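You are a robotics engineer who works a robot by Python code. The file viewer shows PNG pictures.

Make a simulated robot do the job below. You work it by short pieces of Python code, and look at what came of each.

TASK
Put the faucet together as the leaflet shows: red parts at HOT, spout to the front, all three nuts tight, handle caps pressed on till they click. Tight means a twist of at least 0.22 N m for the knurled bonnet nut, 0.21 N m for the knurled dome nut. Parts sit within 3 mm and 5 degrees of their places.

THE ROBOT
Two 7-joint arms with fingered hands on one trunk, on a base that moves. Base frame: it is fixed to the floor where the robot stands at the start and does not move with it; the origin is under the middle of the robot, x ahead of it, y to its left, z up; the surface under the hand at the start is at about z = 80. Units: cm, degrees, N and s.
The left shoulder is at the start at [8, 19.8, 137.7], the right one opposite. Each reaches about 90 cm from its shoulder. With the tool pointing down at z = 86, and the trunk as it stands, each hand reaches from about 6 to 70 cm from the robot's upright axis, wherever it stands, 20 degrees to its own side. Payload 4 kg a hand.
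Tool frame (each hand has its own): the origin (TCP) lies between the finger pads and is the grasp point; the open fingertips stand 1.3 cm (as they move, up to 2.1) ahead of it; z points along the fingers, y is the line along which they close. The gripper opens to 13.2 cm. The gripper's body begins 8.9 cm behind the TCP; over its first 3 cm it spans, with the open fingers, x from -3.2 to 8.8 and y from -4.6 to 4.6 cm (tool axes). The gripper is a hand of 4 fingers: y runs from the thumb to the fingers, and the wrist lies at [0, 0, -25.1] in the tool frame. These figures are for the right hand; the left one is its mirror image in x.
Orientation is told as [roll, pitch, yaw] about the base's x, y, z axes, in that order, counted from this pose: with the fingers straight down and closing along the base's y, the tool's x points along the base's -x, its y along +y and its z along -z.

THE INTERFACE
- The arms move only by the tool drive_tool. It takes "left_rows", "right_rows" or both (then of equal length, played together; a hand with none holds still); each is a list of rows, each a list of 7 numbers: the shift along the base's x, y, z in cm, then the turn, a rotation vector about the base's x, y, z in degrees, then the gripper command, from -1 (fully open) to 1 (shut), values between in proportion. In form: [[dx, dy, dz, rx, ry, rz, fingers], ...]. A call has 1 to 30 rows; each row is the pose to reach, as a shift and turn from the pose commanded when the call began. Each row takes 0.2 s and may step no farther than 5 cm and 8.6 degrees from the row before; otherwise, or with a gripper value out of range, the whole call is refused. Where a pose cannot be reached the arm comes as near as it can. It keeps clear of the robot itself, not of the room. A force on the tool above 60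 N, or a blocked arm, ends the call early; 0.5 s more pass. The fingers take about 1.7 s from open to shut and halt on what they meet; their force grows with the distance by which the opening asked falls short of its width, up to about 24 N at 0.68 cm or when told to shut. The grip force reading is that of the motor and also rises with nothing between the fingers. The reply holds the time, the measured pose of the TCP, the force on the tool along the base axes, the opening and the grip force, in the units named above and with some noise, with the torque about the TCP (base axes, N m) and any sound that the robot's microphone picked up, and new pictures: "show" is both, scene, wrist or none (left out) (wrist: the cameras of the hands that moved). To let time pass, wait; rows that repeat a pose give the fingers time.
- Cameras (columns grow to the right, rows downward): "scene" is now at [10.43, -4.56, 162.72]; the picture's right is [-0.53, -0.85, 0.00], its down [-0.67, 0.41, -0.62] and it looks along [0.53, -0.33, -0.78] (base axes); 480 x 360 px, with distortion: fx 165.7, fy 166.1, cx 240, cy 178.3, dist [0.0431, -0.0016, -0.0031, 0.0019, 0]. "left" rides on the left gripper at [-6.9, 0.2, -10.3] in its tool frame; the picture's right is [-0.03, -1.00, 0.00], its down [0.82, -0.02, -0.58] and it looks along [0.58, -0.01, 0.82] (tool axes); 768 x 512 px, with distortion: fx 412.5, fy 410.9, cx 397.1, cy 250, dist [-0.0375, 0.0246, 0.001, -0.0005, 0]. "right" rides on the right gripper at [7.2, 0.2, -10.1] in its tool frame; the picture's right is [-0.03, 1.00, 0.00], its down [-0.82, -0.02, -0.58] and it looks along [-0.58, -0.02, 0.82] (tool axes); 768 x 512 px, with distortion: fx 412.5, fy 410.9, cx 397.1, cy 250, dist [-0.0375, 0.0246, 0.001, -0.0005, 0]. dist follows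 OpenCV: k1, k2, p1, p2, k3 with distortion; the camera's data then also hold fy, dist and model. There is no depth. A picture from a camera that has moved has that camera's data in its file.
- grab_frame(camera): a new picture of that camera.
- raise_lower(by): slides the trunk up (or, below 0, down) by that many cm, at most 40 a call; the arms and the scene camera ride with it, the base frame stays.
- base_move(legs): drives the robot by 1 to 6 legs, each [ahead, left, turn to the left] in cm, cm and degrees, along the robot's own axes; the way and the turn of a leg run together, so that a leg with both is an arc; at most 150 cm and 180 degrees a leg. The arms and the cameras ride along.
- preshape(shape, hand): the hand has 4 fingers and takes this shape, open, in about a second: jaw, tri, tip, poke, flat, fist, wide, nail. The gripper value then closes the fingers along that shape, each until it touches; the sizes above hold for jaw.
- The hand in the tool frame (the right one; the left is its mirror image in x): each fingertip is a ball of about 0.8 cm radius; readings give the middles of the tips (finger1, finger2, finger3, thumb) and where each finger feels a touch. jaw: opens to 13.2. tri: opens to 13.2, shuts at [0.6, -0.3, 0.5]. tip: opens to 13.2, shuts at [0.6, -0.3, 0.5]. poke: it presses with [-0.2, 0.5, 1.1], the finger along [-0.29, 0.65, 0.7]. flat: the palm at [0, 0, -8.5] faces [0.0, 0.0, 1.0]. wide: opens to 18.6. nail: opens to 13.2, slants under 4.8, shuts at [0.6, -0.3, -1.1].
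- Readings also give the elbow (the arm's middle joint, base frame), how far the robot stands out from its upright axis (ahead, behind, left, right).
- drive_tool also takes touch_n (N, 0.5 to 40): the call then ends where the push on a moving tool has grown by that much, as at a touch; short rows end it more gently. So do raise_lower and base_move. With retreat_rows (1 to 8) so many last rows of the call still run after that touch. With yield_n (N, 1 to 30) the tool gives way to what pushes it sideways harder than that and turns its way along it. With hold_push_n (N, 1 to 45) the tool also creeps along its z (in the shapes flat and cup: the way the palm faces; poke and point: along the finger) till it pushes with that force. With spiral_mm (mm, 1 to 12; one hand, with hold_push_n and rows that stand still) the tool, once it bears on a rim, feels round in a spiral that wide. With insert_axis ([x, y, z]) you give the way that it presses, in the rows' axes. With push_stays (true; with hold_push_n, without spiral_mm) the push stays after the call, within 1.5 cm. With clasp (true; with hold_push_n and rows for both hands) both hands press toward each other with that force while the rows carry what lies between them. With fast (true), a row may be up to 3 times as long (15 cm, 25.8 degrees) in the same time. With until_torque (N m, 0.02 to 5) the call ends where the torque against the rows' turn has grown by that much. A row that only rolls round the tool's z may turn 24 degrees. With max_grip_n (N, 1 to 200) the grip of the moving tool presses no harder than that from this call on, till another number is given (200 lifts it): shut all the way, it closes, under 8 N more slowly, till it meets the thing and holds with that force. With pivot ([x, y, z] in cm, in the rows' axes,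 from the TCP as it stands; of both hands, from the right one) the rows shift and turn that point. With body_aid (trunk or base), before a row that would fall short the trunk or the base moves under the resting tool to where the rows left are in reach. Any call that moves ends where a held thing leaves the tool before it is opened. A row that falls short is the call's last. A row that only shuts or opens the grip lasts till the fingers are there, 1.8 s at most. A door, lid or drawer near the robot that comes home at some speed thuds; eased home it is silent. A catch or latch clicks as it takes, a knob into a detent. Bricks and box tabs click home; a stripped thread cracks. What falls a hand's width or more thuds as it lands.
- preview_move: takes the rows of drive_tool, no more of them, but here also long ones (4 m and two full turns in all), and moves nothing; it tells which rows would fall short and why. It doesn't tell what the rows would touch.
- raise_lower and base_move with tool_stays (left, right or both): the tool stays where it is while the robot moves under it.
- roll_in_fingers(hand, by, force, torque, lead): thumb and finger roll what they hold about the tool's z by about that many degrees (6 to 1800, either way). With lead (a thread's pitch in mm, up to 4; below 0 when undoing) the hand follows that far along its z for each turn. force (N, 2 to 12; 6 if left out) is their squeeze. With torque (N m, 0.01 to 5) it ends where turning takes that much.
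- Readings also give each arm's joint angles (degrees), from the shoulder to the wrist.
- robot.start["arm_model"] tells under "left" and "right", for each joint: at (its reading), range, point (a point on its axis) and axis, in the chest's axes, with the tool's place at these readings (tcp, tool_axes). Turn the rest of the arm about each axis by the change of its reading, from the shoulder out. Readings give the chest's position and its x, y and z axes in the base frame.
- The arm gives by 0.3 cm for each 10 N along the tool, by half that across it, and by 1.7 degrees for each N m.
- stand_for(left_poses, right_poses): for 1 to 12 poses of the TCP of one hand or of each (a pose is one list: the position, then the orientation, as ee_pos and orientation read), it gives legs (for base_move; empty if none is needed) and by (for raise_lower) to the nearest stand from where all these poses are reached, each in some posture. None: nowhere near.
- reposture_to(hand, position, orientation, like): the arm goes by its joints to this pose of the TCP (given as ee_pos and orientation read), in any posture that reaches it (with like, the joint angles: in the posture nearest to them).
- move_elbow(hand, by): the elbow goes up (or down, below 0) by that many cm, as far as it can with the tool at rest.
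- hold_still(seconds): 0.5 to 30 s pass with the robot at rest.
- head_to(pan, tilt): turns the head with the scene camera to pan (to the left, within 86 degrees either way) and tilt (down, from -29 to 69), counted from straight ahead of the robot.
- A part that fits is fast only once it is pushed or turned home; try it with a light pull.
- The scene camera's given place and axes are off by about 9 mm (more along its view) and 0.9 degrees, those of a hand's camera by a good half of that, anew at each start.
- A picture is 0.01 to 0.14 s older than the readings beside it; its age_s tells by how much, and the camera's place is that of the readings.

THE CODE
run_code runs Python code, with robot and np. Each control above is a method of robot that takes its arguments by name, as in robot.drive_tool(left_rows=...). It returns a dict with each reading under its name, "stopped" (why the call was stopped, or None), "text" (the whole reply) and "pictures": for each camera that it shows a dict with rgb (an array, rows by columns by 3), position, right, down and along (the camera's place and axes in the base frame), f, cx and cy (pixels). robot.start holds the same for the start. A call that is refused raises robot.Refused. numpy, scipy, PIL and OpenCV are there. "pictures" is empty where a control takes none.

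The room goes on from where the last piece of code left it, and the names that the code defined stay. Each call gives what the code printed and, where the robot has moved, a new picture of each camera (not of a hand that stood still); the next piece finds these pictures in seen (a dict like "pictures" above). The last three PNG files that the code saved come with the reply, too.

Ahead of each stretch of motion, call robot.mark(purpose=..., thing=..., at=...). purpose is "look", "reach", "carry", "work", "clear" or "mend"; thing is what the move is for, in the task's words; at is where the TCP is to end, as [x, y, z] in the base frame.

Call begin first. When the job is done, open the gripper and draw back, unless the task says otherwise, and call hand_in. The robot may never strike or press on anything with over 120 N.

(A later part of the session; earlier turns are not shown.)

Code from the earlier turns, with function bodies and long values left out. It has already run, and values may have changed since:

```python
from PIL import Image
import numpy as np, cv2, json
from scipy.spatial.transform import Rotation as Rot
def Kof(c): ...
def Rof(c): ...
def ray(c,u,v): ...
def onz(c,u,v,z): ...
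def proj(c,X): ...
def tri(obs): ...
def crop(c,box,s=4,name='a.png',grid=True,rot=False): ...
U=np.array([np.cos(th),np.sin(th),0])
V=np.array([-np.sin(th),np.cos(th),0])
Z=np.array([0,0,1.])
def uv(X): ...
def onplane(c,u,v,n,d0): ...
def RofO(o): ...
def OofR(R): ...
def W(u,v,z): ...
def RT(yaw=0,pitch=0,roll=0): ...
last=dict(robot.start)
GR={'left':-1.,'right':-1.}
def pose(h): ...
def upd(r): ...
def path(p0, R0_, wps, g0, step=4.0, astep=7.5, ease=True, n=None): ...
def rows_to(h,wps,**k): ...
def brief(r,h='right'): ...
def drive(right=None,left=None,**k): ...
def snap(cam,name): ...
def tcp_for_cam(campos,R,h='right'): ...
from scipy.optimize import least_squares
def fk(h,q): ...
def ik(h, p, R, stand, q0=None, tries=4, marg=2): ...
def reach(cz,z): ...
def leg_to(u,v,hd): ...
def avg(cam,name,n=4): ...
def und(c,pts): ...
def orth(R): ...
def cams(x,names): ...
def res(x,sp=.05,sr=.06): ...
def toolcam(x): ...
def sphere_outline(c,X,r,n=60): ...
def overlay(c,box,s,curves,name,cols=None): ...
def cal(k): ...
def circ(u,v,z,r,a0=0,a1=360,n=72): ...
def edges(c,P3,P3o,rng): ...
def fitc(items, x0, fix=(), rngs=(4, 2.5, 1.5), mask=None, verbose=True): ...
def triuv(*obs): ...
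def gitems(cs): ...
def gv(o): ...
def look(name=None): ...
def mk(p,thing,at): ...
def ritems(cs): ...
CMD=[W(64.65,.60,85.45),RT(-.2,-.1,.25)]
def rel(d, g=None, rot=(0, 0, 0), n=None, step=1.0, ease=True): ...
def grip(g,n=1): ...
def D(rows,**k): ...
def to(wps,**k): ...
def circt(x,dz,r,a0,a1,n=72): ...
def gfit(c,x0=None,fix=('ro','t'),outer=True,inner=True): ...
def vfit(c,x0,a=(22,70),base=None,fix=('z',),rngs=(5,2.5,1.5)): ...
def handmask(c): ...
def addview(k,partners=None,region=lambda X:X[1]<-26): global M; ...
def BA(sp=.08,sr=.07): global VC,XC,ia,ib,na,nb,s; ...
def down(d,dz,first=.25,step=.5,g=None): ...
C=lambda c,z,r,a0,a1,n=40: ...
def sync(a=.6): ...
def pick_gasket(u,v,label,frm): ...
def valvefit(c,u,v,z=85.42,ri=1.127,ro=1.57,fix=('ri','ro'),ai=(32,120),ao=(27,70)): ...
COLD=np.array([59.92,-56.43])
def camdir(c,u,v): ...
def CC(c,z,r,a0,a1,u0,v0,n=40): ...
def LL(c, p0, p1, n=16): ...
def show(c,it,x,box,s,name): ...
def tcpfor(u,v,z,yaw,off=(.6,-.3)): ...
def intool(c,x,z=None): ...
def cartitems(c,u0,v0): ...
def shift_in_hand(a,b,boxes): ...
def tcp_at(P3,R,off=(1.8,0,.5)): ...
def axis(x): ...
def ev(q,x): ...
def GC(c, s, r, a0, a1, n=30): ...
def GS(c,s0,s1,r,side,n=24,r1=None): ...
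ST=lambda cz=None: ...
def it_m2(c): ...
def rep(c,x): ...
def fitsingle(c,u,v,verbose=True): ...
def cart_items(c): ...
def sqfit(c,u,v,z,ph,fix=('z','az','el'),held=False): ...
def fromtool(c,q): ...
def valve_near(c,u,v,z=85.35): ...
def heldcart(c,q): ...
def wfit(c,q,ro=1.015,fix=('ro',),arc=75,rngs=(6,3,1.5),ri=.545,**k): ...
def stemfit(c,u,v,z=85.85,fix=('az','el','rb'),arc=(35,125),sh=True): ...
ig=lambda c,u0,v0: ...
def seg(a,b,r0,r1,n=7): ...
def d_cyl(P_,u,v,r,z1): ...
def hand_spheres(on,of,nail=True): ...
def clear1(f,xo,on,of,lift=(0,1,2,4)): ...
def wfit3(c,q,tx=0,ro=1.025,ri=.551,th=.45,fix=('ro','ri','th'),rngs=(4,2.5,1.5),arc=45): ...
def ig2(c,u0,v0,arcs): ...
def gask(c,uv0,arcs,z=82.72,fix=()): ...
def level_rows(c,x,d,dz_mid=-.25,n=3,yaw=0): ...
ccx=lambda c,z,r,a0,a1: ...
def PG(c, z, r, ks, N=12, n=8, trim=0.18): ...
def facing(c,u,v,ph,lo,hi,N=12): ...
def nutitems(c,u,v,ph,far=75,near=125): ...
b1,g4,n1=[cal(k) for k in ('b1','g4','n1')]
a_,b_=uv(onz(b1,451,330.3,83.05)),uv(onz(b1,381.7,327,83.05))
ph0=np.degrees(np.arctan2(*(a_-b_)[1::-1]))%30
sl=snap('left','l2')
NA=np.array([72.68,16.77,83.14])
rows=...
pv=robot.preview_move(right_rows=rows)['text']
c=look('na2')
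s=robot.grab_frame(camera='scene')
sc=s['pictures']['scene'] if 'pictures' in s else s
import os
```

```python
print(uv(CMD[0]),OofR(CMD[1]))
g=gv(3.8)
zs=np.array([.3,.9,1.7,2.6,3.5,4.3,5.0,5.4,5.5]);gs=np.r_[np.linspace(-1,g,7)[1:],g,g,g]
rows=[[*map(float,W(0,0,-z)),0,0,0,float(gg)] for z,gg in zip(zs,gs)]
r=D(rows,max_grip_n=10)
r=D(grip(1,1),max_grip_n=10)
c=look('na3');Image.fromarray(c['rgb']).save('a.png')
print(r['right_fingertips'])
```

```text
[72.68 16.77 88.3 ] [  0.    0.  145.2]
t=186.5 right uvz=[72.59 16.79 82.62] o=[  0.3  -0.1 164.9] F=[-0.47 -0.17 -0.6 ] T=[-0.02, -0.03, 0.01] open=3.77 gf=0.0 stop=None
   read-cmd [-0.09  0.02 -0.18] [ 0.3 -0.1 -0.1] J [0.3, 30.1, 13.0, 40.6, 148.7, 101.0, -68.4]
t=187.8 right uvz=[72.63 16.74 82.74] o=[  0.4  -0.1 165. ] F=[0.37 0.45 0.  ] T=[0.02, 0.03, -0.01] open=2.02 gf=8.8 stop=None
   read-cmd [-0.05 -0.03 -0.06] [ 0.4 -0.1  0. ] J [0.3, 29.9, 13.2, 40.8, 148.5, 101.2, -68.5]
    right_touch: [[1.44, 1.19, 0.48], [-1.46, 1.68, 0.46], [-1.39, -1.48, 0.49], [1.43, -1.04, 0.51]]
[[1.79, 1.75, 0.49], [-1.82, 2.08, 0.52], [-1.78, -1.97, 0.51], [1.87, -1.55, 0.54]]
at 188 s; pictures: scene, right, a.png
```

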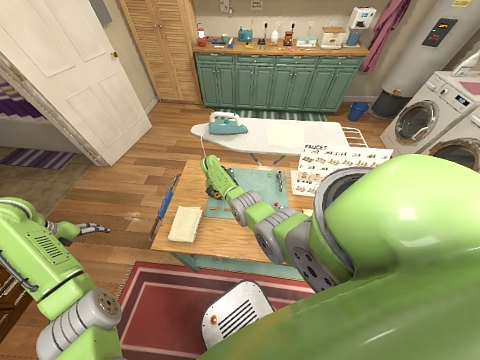

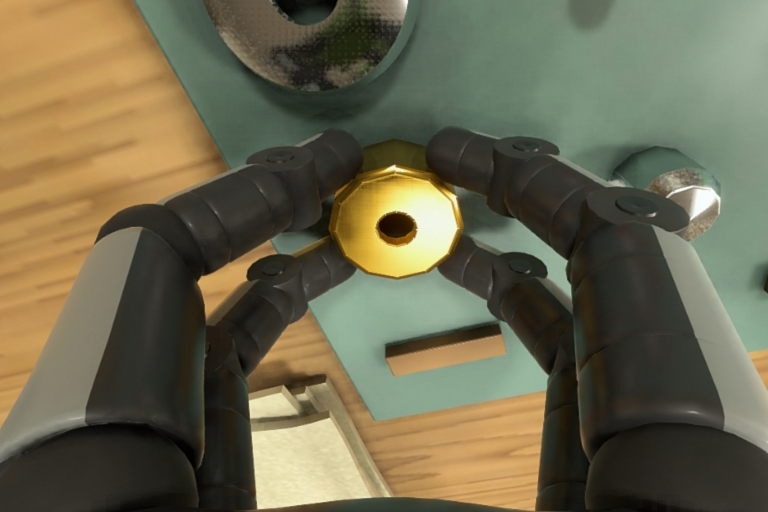

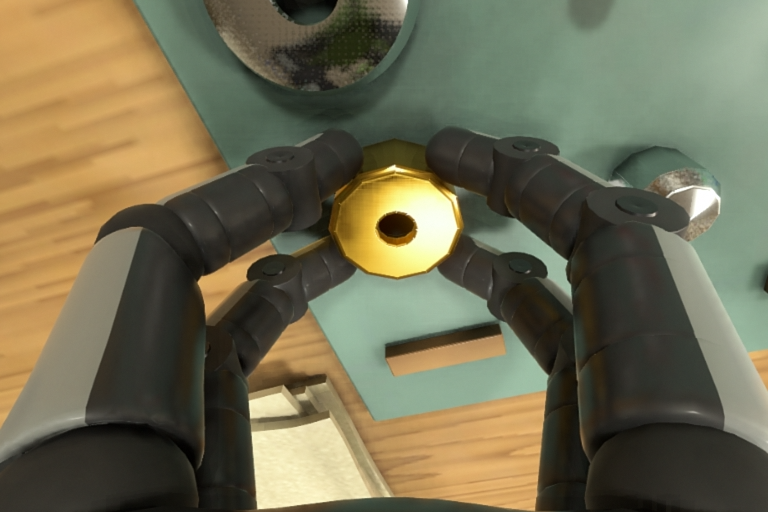

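```python
crop(c,(310,120,490,300),6,'a.png')
def nutfit(c,u,v,z,ph,fix=('r','r2','rh'),tilt=False,r=2.02,r2=1.87):
    it=PG(c,'z-.12','r',facing(c,u,v,ph,0,60))+PG(c,'z','r2',facing(c,u,v,ph,125,180))+[CC(c,'z','rh',0,360,u,v)]
    x0=dict(u=u,v=v,z=z,ph=ph,r=r,r2=r2,rh=.6)
    if tilt: x0.update(a=0,b=0)
    return fitc(it,x0,fix=fix,rngs=(3,2,1.5)),it
for px in [(396.5,227)]:
    P=onz(c,px,83.14) if False else None
```

```text
at 188 s; pictures: a.png
```

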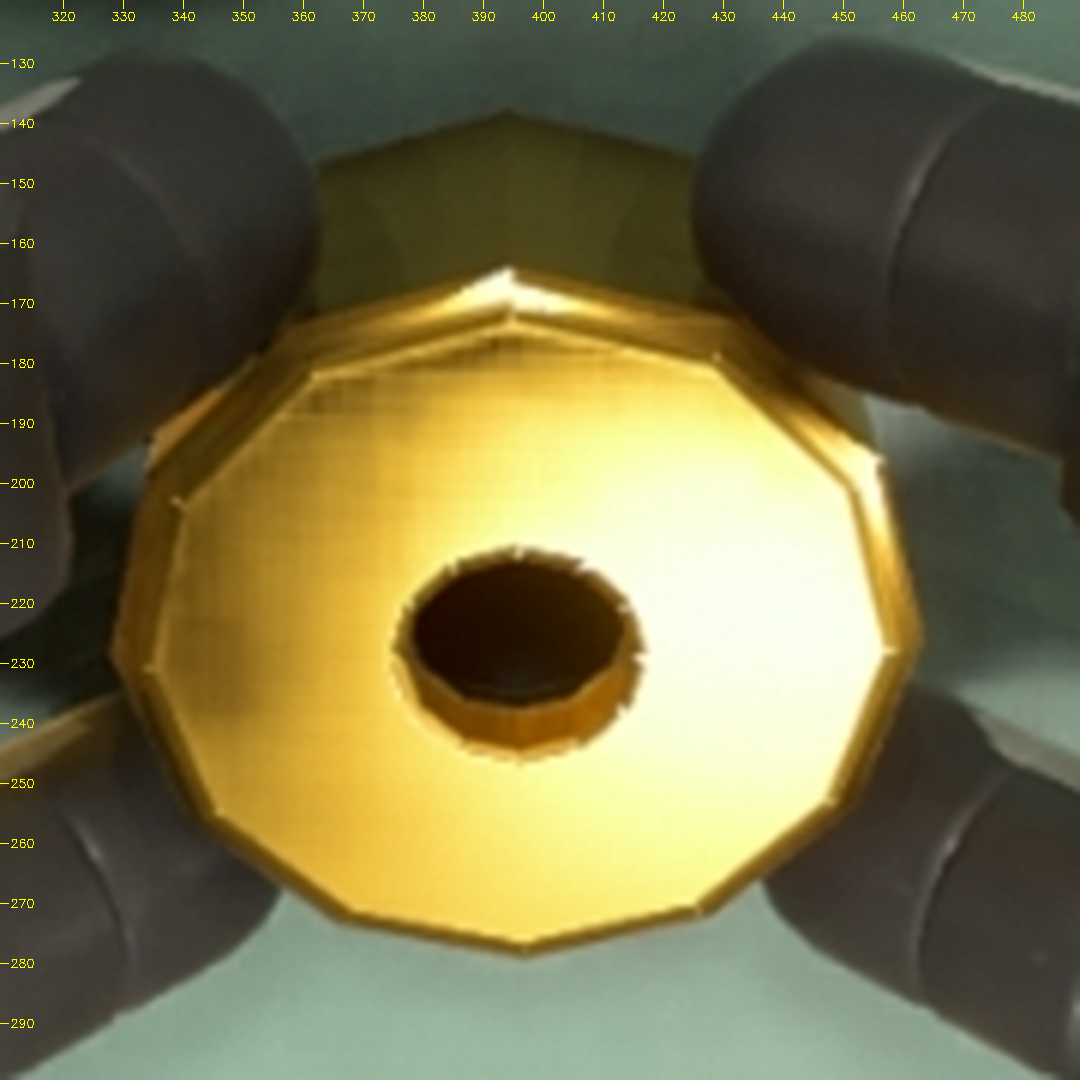

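```python
K3=np.array([(395,173),(429,180.5),(451.5,201),(457.5,228),(448.5,253),(426,271),(397,277),(368,272),(346,255),(334.5,231),(339.5,203),(362,182.5)])
K2=np.array([(395,111.5),(419,117),(436,133.5),(440.5,155),(434.5,176),(418,191),(396,196),(374,192),(358,177),(351,157),(354.5,135.5),(370.5,118)])
c2=cal('na2');c3=cal('na3')
def tpts(c,q,r,ph,a=0,b=0):
    t=np.radians(ph+30*np.arange(12));P=np.c_[r*np.cos(t),r*np.sin(t),0*t];P[:,2]=a*P[:,0]+b*P[:,1]
    p,R=c['ctcp'];return p+(P+q)@R.T
for cc,K in ((c2,K2),(c3,K3)):
  for r_ in (1.8,1.85,1.9):
    s_=least_squares(lambda y:(proj(cc,tpts(cc,y[:3],r_,y[3],y[4],y[5]))-K).ravel(),[0,0,2,0,0,0])
    print(r_,s_.x.round(3),fromtool(cc,s_.x[:3]).round(2),np.abs(s_.fun).mean().round(2))
print(uv(onz(c3,395,138,80.88)),uv(onz(c2,394.5,91.5,80.88)))
```

```text
1.8 [ 0.04  0.04  4.78 -0.13 -0.02  0.01] [72.69 16.89 83.45] 0.31
1.85 [-0.14  0.04  5.21 -0.13 -0.02  0.01] [72.52 16.93 83.02] 0.31
1.9 [-0.32  0.04  5.64 -0.13 -0.02  0.01] [72.35 16.98 82.59] 0.31
1.8 [-0.04  0.05 -0.55 -0.24 -0.01  0.01] [72.72 16.97 83.34] 0.28
1.85 [-0.22  0.04 -0.27 -0.24 -0.01  0.01] [72.55 17.01 83.05] 0.28
1.9 [-0.4   0.04  0.01 -0.24 -0.01  0.01] [72.38 17.06 82.77] 0.28
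[74.52 16.47 80.88] [74.48 16.4  80.88]
at 188 s; pictures: none, as the robot has not moved
```

```python
NOFF=np.array([-.2,.05,0.])
R1=RT(156)
pe=tcp_at((COLD[0],COLD[1],93.2),R1,NOFF)
p0=uv(CMD[0])
wps=[((p0[0],p0[1],p0[2]+2.5),None),((p0[0]-1.5,p0[1]-5,90.5),RT(164)),((66,-14,94.6),RT(161)),((61,-49,94.6),RT(157)),((pe[0],pe[1]+1.5,94.2),R1),(pe,R1)]
rows=to(wps,step=4.2)
print(len(rows),pe)
print(robot.preview_move(right_rows=rows)['text'])
```

```text
21 [ 60.12 -56.47  93.2 ]
every row is in reach
right fingertips at the last pose, as now bent (base frame): [[37.6, -76.0, 92.7], [34.7, -73.8, 92.7], [37.5, -70.9, 92.7], [39.9, -73.7, 92.7]]
at 188 s; pictures: scene
```

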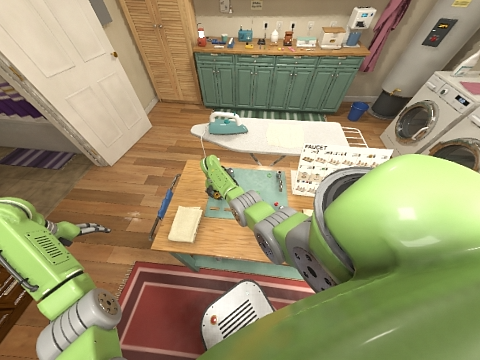

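```python
mk('carry','first bonnet nut',W(COLD[0],COLD[1],86.8))
r=D(rows)
c=look('na4');Image.fromarray(c['rgb']).save('a.png');crop(c,(300,20,500,300),4,'b.png')
print(r['right_fingertips'])
```

```text
t=193.3 right uvz=[ 60.28 -56.59  93.17] o=[  0.4  -0.2 156.2] F=[-0.25 -0.2  -1.7 ] T=[0.01, 0.01, -0.04] open=1.89 gf=10.2 stop=None
   read-cmd [ 0.16 -0.12 -0.03] [ 0.4 -0.2  0.2] J [92.6, 11.6, 46.9, 40.7, 137.0, 123.0, -163.5]
    right_touch: [[1.51, 1.23, 0.52], [-1.5, 1.56, 0.47], [-1.46, -1.43, 0.6], [1.44, -1.09, 0.47]]
[[1.85, 1.57, 0.47], [-1.79, 1.92, 0.45], [-1.84, -1.79, 0.51], [1.84, -1.36, 0.51]]
at 193 s; pictures: scene, right, a.png, b.png
```

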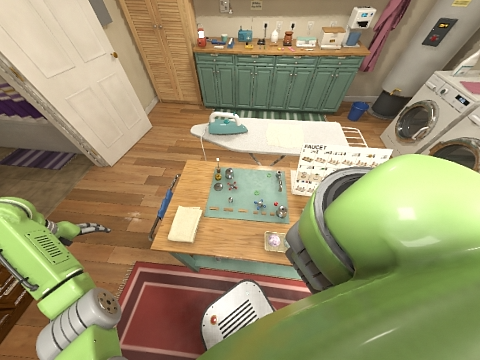

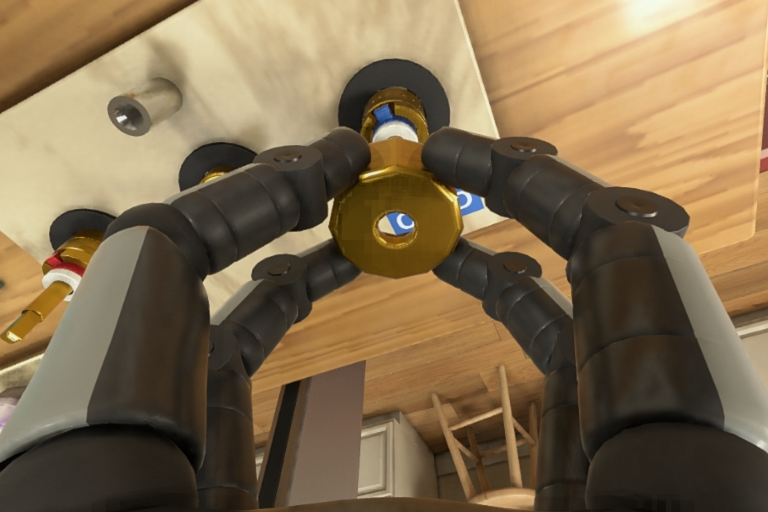

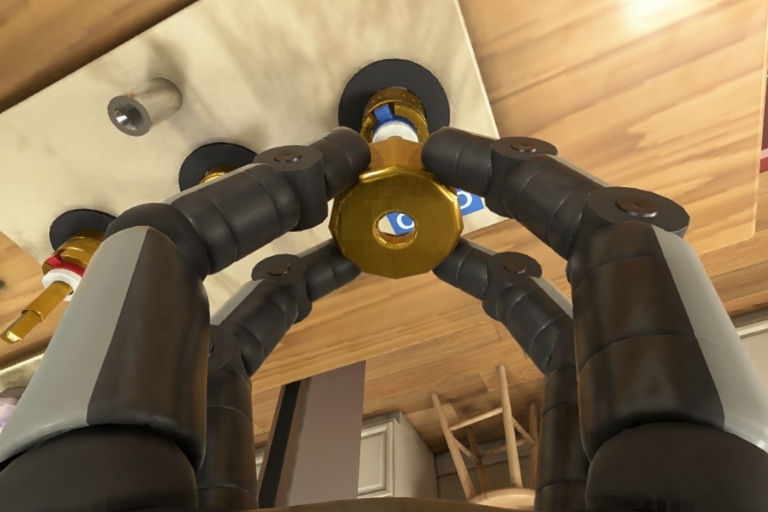

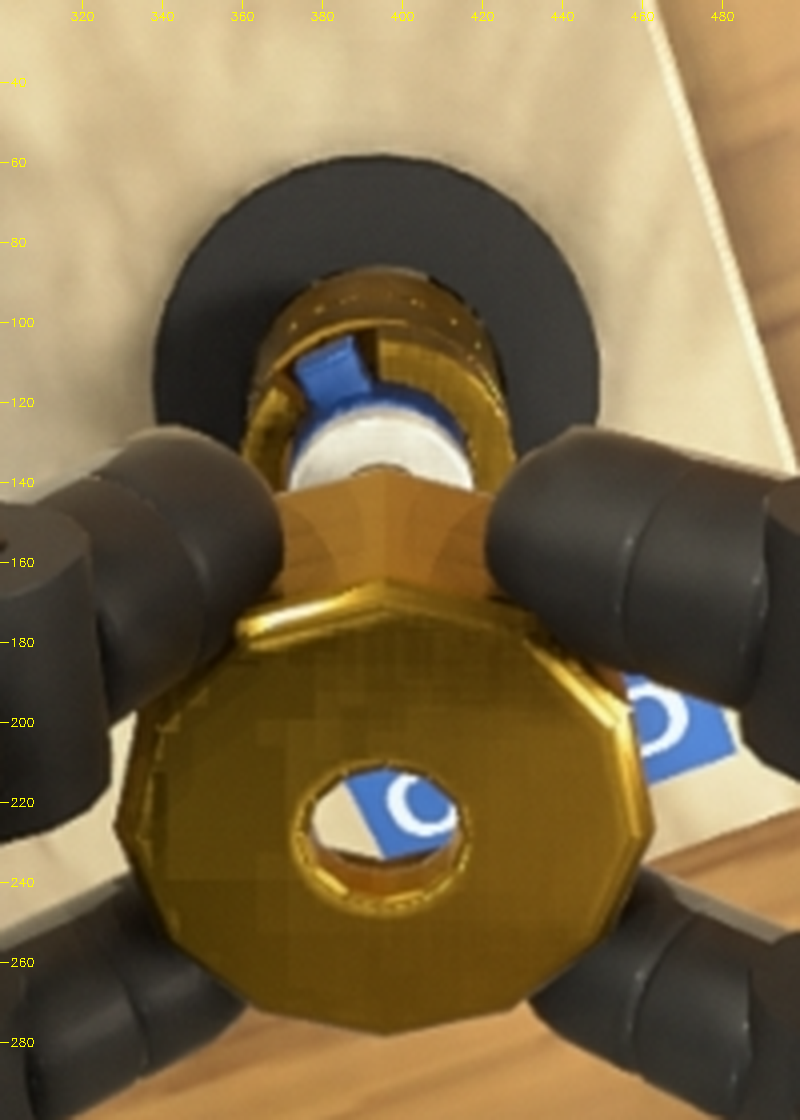

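```python
def tpoly(c,dz,r,ks,n=8,trim=.18):
    # 12-gon edges in the tool frame; x: qx,qy,qz (top centre), ph, a, b
    out=[]
    for k in ks:
        def fn(x,k=k):
            a=np.radians(x['ph']+30*np.array([k,k+1.]));t=np.linspace(trim,1-trim,n)[:,None];rr=ev(r,x)
            P_=rr*((1-t)*[np.cos(a[0]),np.sin(a[0])]+t*[np.cos(a[1]),np.sin(a[1])]);d=ev(dz,x)
            Q=np.c_[x['qx']+P_[:,0]-x['a']*d,x['qy']+P_[:,1]-x['b']*d,x['qz']+d+x['a']*P_[:,0]+x['b']*P_[:,1]]
            p,R=c['ctcp'];return p+Q@R.T
        out.append((c,fn))
    return out
def nutin(c,x0=None,fix=('r','rh','h','ch')):
    it=tpoly(c,'ch','r',[2,3,4,5,6,7,8,9])+tpoly(c,'h','r',[11,0],trim=.25)+tpoly(c,'.3','rh',[4,5,6,7])+tpoly(c,'.0','rh',[10,11,0,1])
    x0=x0 or dict(qx=-.2,qy=.05,qz=-.3,ph=0,a=0,b=0,r=2.02,rh=.57,h=2.17,ch=.15)
    return fitc(it,x0,fix=fix,rngs=(3,2,1.5)),it
c3=cal('na3')
x3,it3=nutin(c3,dict(qx=-.2,qy=.05,qz=-.3,ph=0,a=0,b=0,r=2.02,rh=.57,h=2.17,ch=.15),fix=('qx','qy','qz','a','b'))
show(c3,it3,x3,(310,120,490,300),5,'a.png')
x4,it4=nutin(c,dict(x3,ph=1.5))
show(c,it4,x4,(310,120,490,300),5,'b.png')
g=gask(c,COLD,[(80,280)])
print(intool(c,g,90.15),intool(c,g,85))
```

```text
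{'qx': -0.2, 'qy': 0.05, 'qz': -0.3, 'ph': -0.484, 'a': 0, 'b': 0, 'r': 1.984, 'rh': 0.495, 'h': 2.35, 'ch': 0.229} n 104 med 0.23
{'qx': 0.063, 'qy': 0.027, 'qz': -0.586, 'ph': -0.822, 'a': 0.072, 'b': -0.019, 'r': 1.984, 'rh': 0.495, 'h': 2.35, 'ch': 0.229} n 123 med 0.21
{'u': 60.101, 'v': -56.16, 'z': 82.917} n 39 med 0.06
[-0.27 -0.01  3.12] [-0.25 -0.03  8.27]
at 193 s; pictures: a.png, b.png
```

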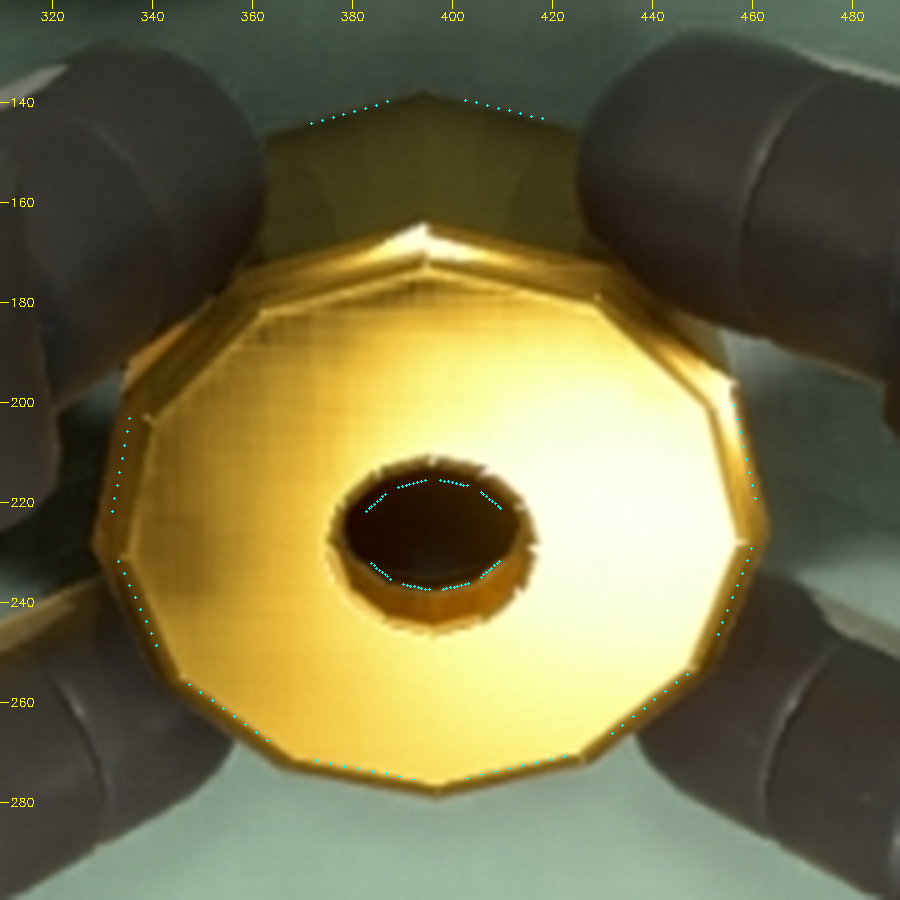

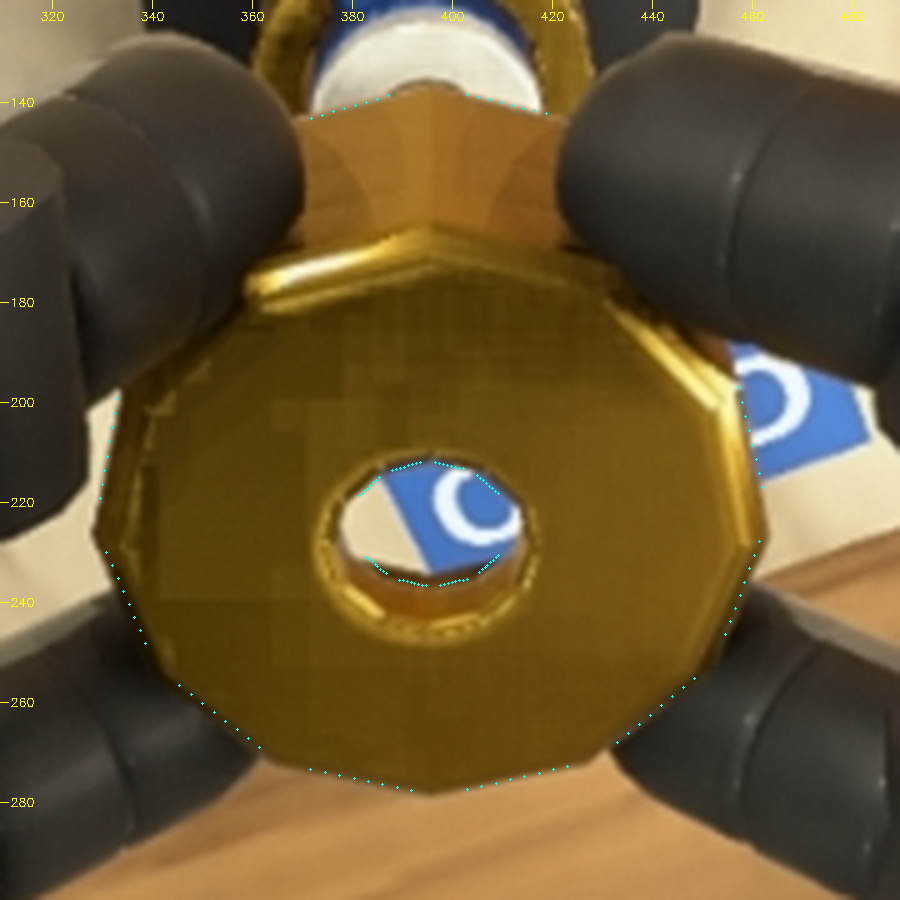

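```python
x4,it4=nutin(c,dict(qx=-.18,qy=.03,qz=-.3,ph=0,a=0,b=0,r=2.04,rh=.55,h=2.2,ch=.15),fix=('qz','a','b','h','ch'))
it=[CC(c,'z',2.89,80,280,*COLD[:2]) if False else ig2(c,COLD[0],COLD[1],[(80,280)])[0]]
itv=[CC(c,'z','rv',100,140,*COLD[:2]),CC(c,'z','rv',220,260,*COLD[:2]),CC(c,'z+1.05-.25','rw',110,250,*COLD[:2]),CC(c,'z+1.05',.5,150,210,*COLD[:2])]
xv=fitc(itv,dict(u=60.1,v=-56.16,z=85.5,rv=1.58,rw=1.0),fix=('z',),rngs=(3,2,1.5))
print(intool(c,xv,90.15))
show(c,itv,xv,(340,70,450,160),9,'a.png');show(c,it4,x4,(310,120,490,300),5,'b.png')
```

```text
{'qx': -0.167, 'qy': 0.032, 'qz': -0.3, 'ph': 0.249, 'a': 0, 'b': 0, 'r': 2.047, 'rh': 0.57, 'h': 2.2, 'ch': 0.15} n 118 med 0.18
{'u': 60.063, 'v': -56.166, 'z': 85.5, 'rv': 1.565, 'rw': 1.04} n 150 med 0.25
[-0.3   0.01  3.12]
at 193 s; pictures: a.png, b.png
```

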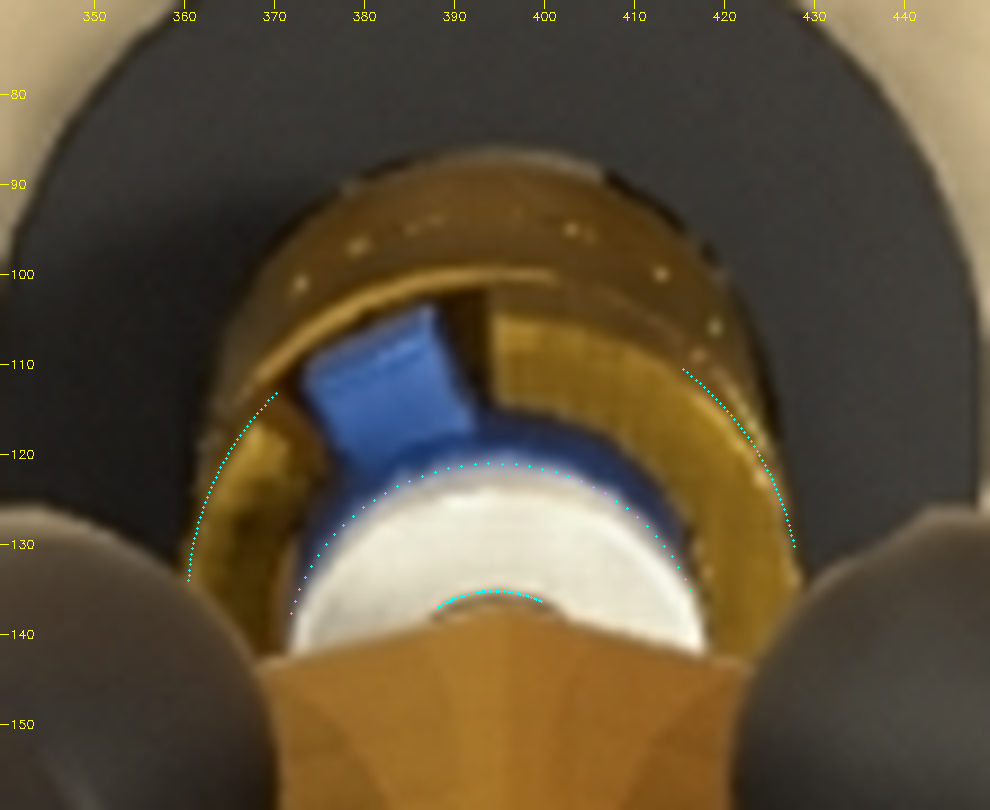

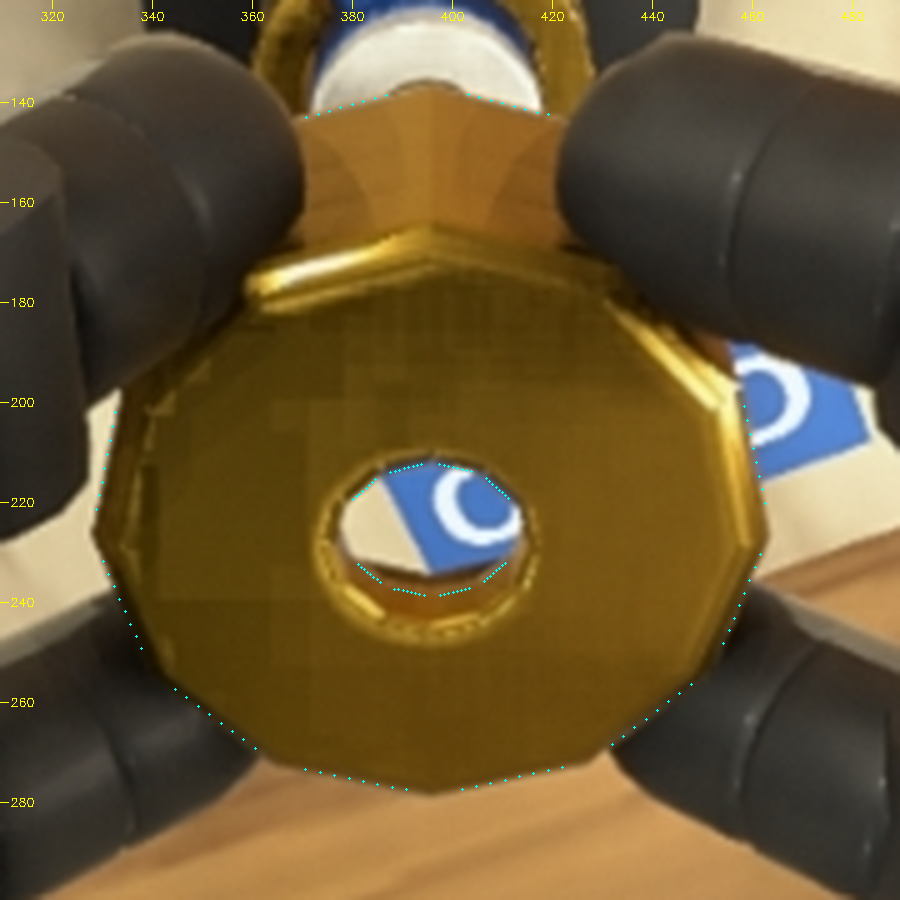

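```python
d=uv(c['ctcp'][1]@np.array([-.11,-.03,0]));print(d)
rows=down(d[:2],7.0,first=.4,step=.5)
r=D(rows,touch_n=2)
c=look('na5');Image.fromarray(c['rgb']).save('a.png');crop(c,(300,80,500,300),4,'b.png')
```

```text
[-0.09  0.07  0.  ]
t=196.7 right uvz=[ 60.04 -56.53  87.01] o=[  0.3  -0.3 156.2] F=[-0.12  0.91 -1.1 ] T=[0.03, 0.01, 0.03] open=1.91 gf=9.9 stop=stopped in row 14 (right hand): the force on the tool changed by as much as was asked; the commanded pose now lies on the row's line, as far along as the tool got
   read-cmd [0. 0. 0.] [0. 0. 0.] J [92.7, 14.7, 36.6, 39.5, 143.8, 110.6, -156.8]
    right_touch: [[1.44, 1.19, 0.37], [-1.49, 1.61, 0.34], [-1.48, -1.39, 0.55], [1.47, -1.14, 0.48]]
    stopped in row 14 (right hand): the force on the tool changed by as much as was asked; the commanded pose now lies on the row's line, as far along as the tool got
at 197 s; pictures: scene, right, a.png, b.png
```

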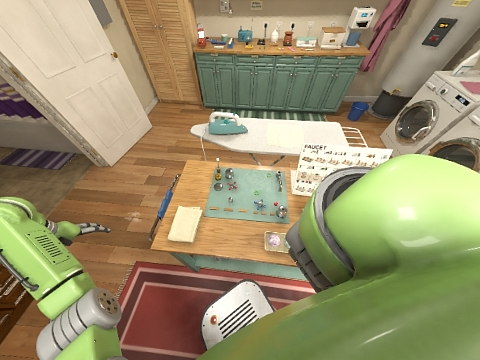

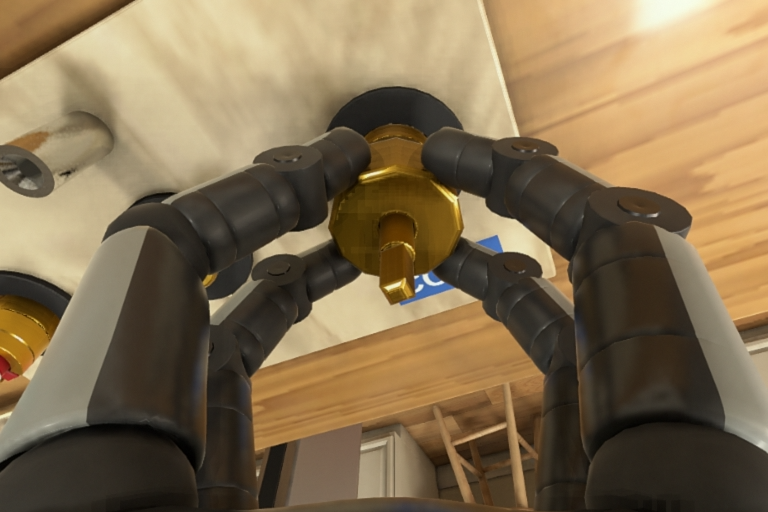

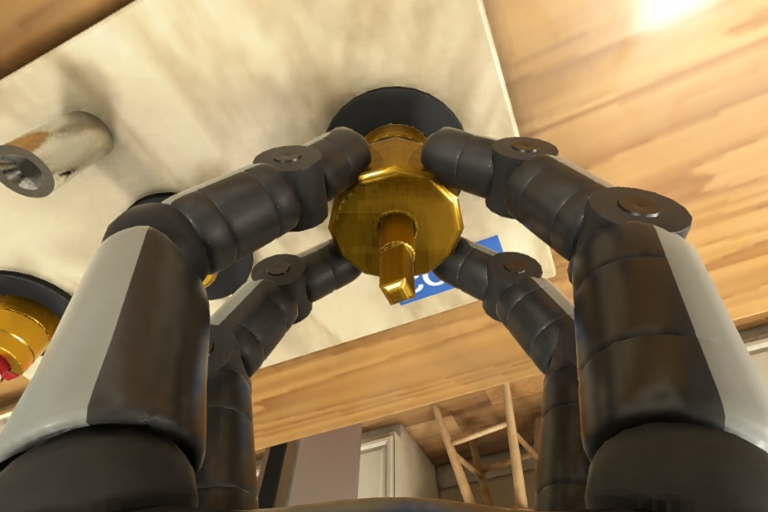

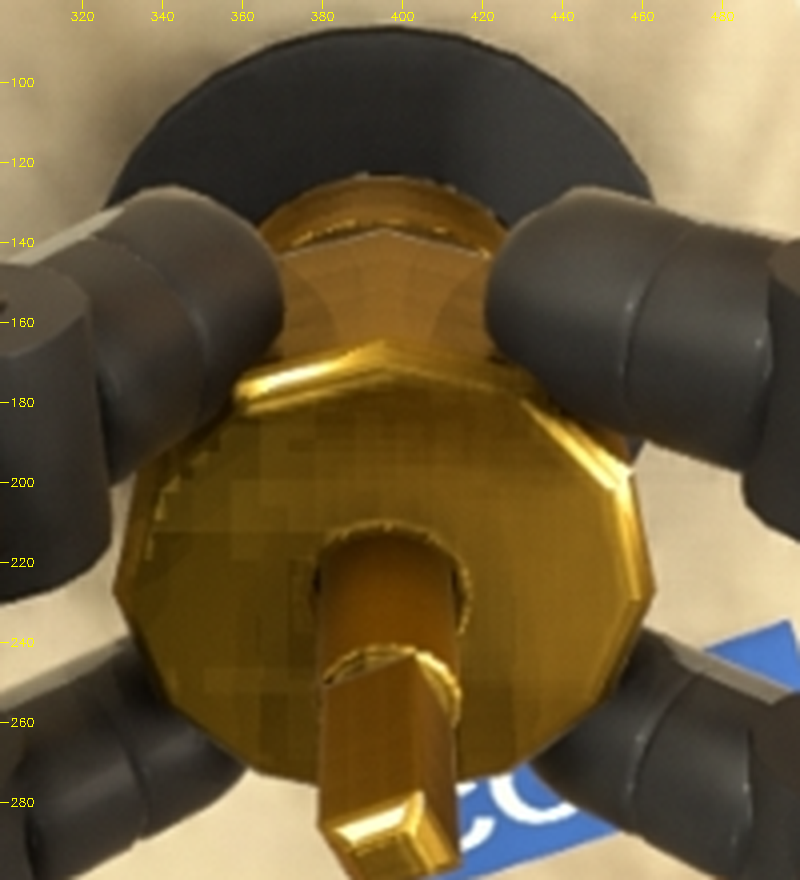

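```python
x5,it5=nutin(c,dict(x4),fix=('qz','a','b','h','ch','r','rh'))
it=[CC(c,'z',2.89,125,235,*COLD[:2])]
g=fitc(it+[CC(c,'z-.2',1.58,150,210,*COLD[:2])],dict(u=60.0,v=-56.3,z=82.8),rngs=(6,3,1.5));print(intool(c,g,87.3),intool(c,g,82.7))
show(c,it5,x5,(310,120,490,310),5,'b.png')
print(uv(CMD[0]),last['right_joint angles'])
```

```text
{'qx': -0.158, 'qy': 0.037, 'qz': -0.3, 'ph': -0.027, 'a': 0, 'b': 0, 'r': 2.047, 'rh': 0.57, 'h': 2.2, 'ch': 0.15} n 96 med 0.45
{'u': 60.259, 'v': -56.288, 'z': 83.402} n 75 med 0.24
[ 0.08  0.06 -0.23] [0.09 0.04 4.37]
[ 60.04 -56.53  87.01] [92.7, 14.7, 36.6, 39.5, 143.8, 110.6, -156.8]
at 197 s; pictures: b.png
```

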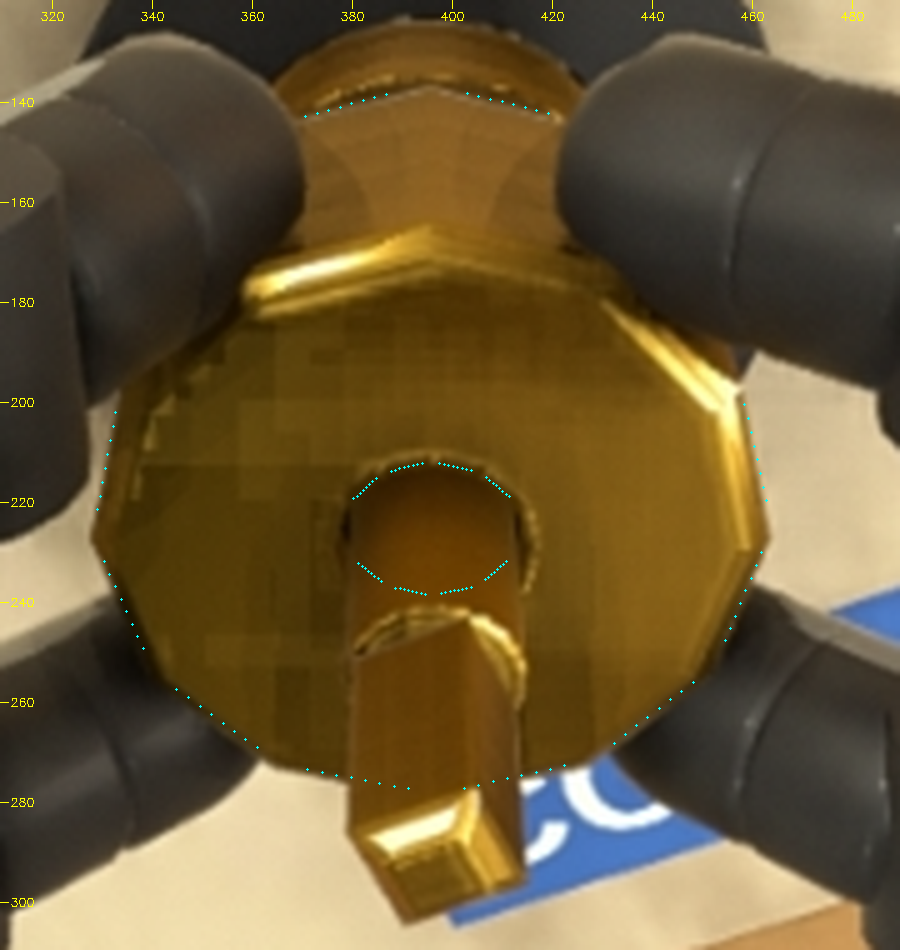

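```python
def spin(angs,piv_t,g=None,dz=0):
    p,R=pose('right');piv=R@np.array(piv_t,float);piv[2]=0;g=GR['right'] if g is None else g;rows=[]
    for i,a in enumerate(angs):
        Rr=Rot.from_euler('z',a,degrees=True).as_matrix();s=piv-Rr@piv
        rows.append([float(s[0]),float(s[1]),float(dz*a/angs[-1]),0.,0.,float(a),float(g)])
    return rows
mk('work','first bonnet nut',W(COLD[0],COLD[1],86.6))
angs=-np.cumsum([5,9]+[12]*25+[7])
print(angs[-1])
try:
    r=D(spin(angs,(-.18,.04,0)),hold_push_n=4,until_torque=.15)
except robot.Refused as e: print('refused',e)
c=look('na6');crop(c,(300,80,500,320),4,'b.png')
```

```text
-321
t=202.8 right uvz=[ 60.05 -56.29  86.92] o=[  0.2   0.1 194.8] F=[ 1.78 -0.53  3.5 ] T=[0.0, 0.03, 0.03] open=1.88 gf=10.1 stop=None
   read-cmd [0. 0. 0.] [0. 0. 0.] J [92.8, 24.2, 9.6, 62.9, 139.8, 118.8, 160.1]
    right_touch: [[1.5, 1.23, 0.4], [-1.47, 1.6, 0.39], [-1.5, -1.38, 0.46], [1.48, -1.13, 0.41]]
at 203 s; pictures: scene, right, b.png
```

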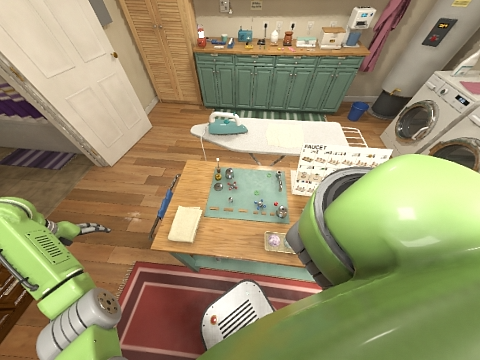

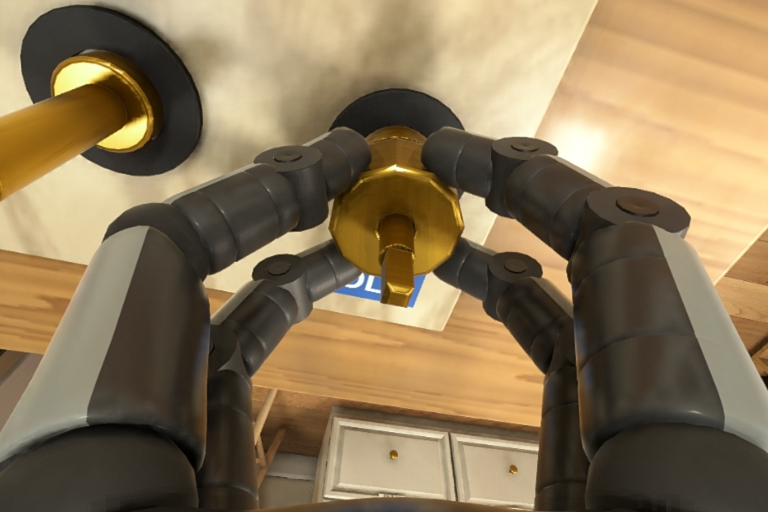

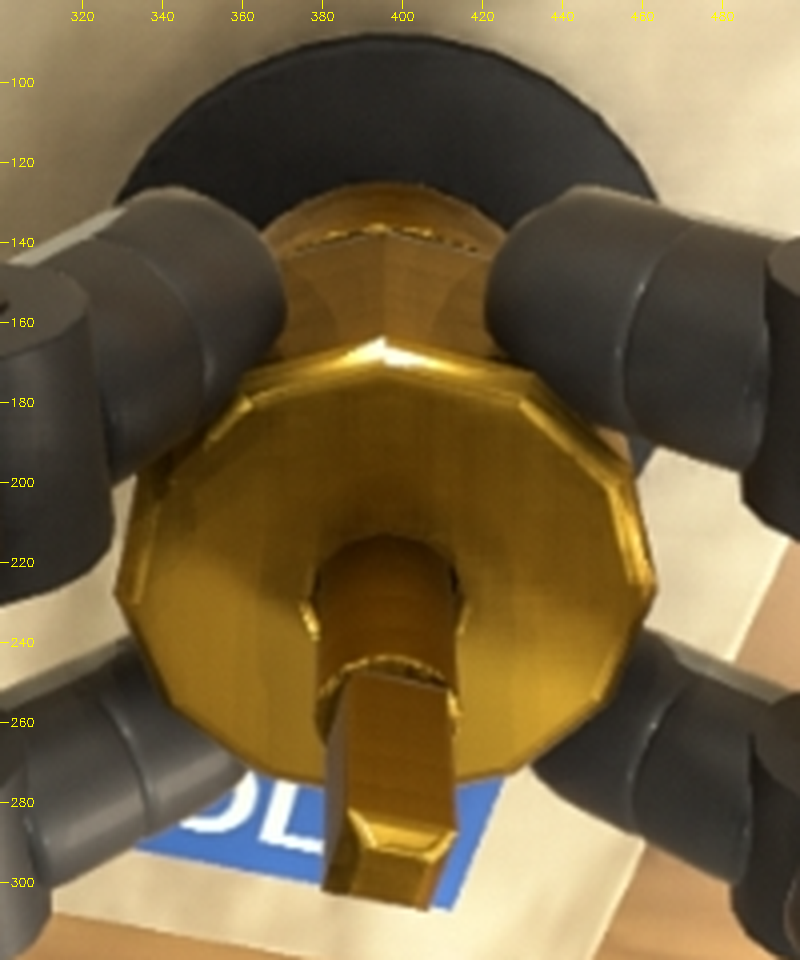

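```python
def rewind(ang,piv_t=(0,0,0),o=3.8,dz=0.):
    # open a little, roll back by ang; the TCP ends on the nut's axis; then shut
    p,R=pose('right');piv=R@np.array(piv_t,float);piv[2]=dz;g=gv(o);n=int(np.ceil((ang-24)/23.))
    a=np.r_[12,12+(ang-24)*np.arange(1,n+1)/n,ang];rows=[[0,0,0,0,0,0,g]]
    for i,x in enumerate(a):
        s=piv*min(1,(i+1)/3);rows.append([float(s[0]),float(s[1]),float(s[2]),0.,0.,float(x),g])
    rows.append(rows[-1][:6]+[1.]);return rows
rows=rewind(328,(-.18,.04,0))
pv=robot.preview_move(right_rows=rows)['text'];print(pv)
if pv.startswith('every'):
    r=D(rows,max_grip_n=10)
    print(r['right_fingertips'])
    c=look('na7');crop(c,(300,80,500,320),4,'b.png')
```

```text
every row is in reach
right fingertips at the last pose, as now bent (base frame): [[37.7, -75.7, 86.3], [34.6, -73.8, 86.4], [36.9, -70.8, 86.2], [39.6, -73.4, 86.2]]
t=209.1 right uvz=[ 59.87 -56.41  86.68] o=[  0.3  -0.2 163. ] F=[ 0.01  0.85 -0.6 ] T=[-0.01, -0.01, -0.01] open=2.08 gf=6.8 stop=None
   read-cmd [-0.02 -0.03 -0.24] [ 0.1 -0.3  0.2] J [92.9, 14.5, 36.4, 39.5, 144.2, 109.9, -163.3]
    right_touch: [[1.46, 1.33, 0.52], [-1.42, 1.38, 0.51], [-1.43, -1.39, 0.43], [1.6, -1.33, 0.5]]
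[[1.8, 1.72, 0.48], [-1.85, 1.75, 0.5], [-1.84, -1.79, 0.51], [1.87, -1.7, 0.48]]
at 209 s; pictures: scene, right, b.png
```

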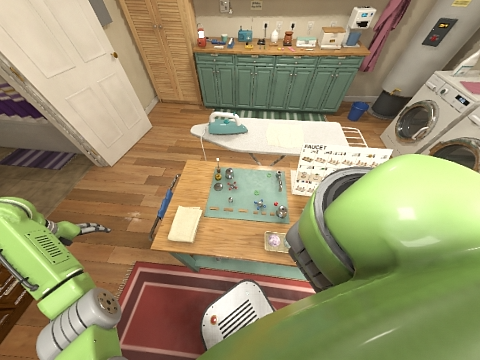

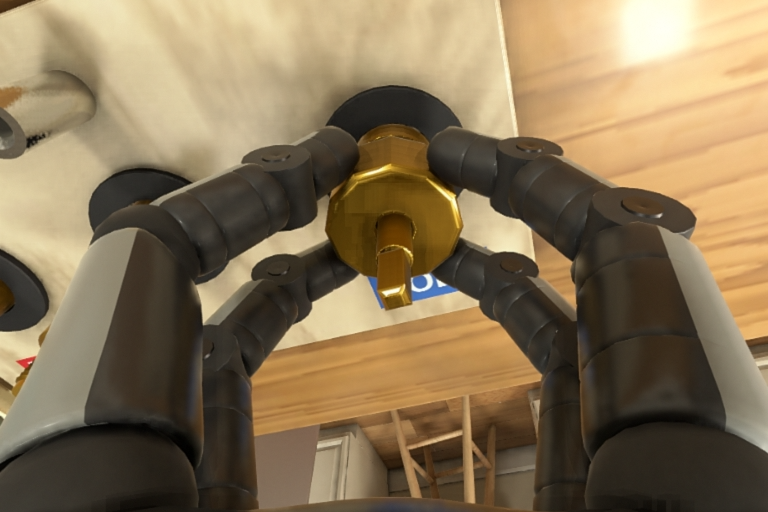

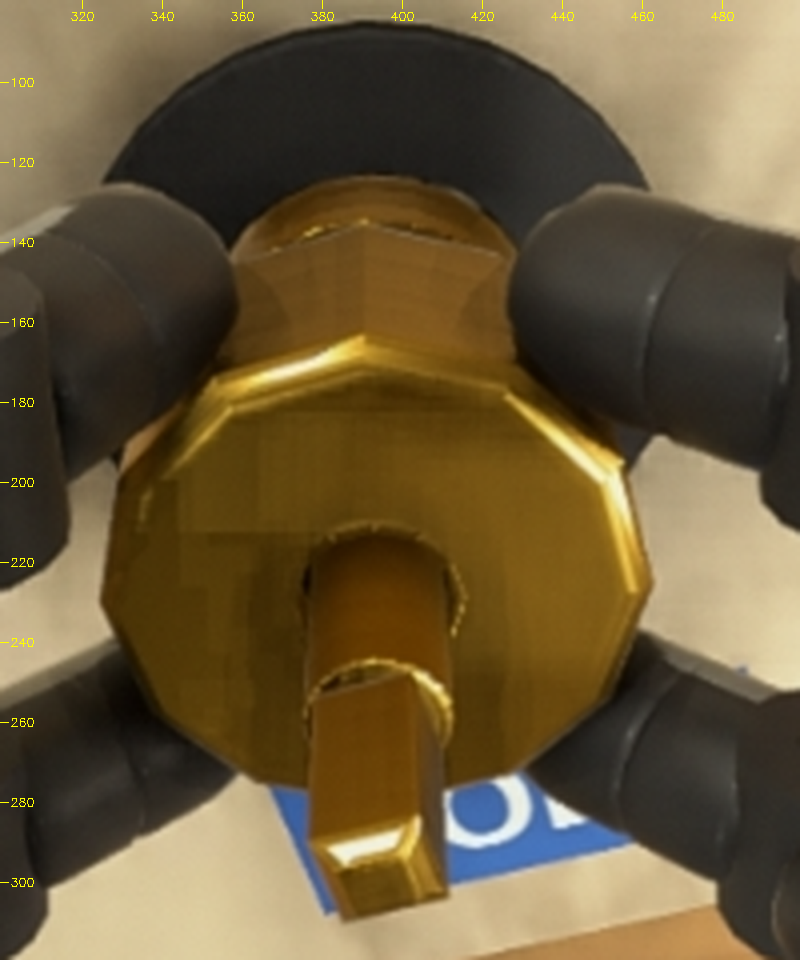

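```python
angs=-np.cumsum([6,11]+[15]*20+[9])
print(angs[-1])
r=D(spin(angs,(0,0,0)),hold_push_n=3,until_torque=.12)
c=look('na8');crop(c,(300,80,500,320),4,'b.png')
```

```text
-326
t=214.1 right uvz=[ 59.98 -56.37  86.4 ] o=[  0.2  -0.1 196.9] F=[0.23 0.83 2.6 ] T=[0.02, 0.04, 0.01] open=2.16 gf=9.9 stop=None
   read-cmd [0. 0. 0.] [0. 0. 0.] J [92.9, 24.3, 9.3, 62.3, 140.2, 117.8, 158.5]
    right_touch: [[1.46, 1.25, 0.33], [-1.44, 1.47, 0.38], [-1.51, -1.47, 0.49], [1.5, -1.26, 0.39]]
at 214 s; pictures: scene, right, b.png
```

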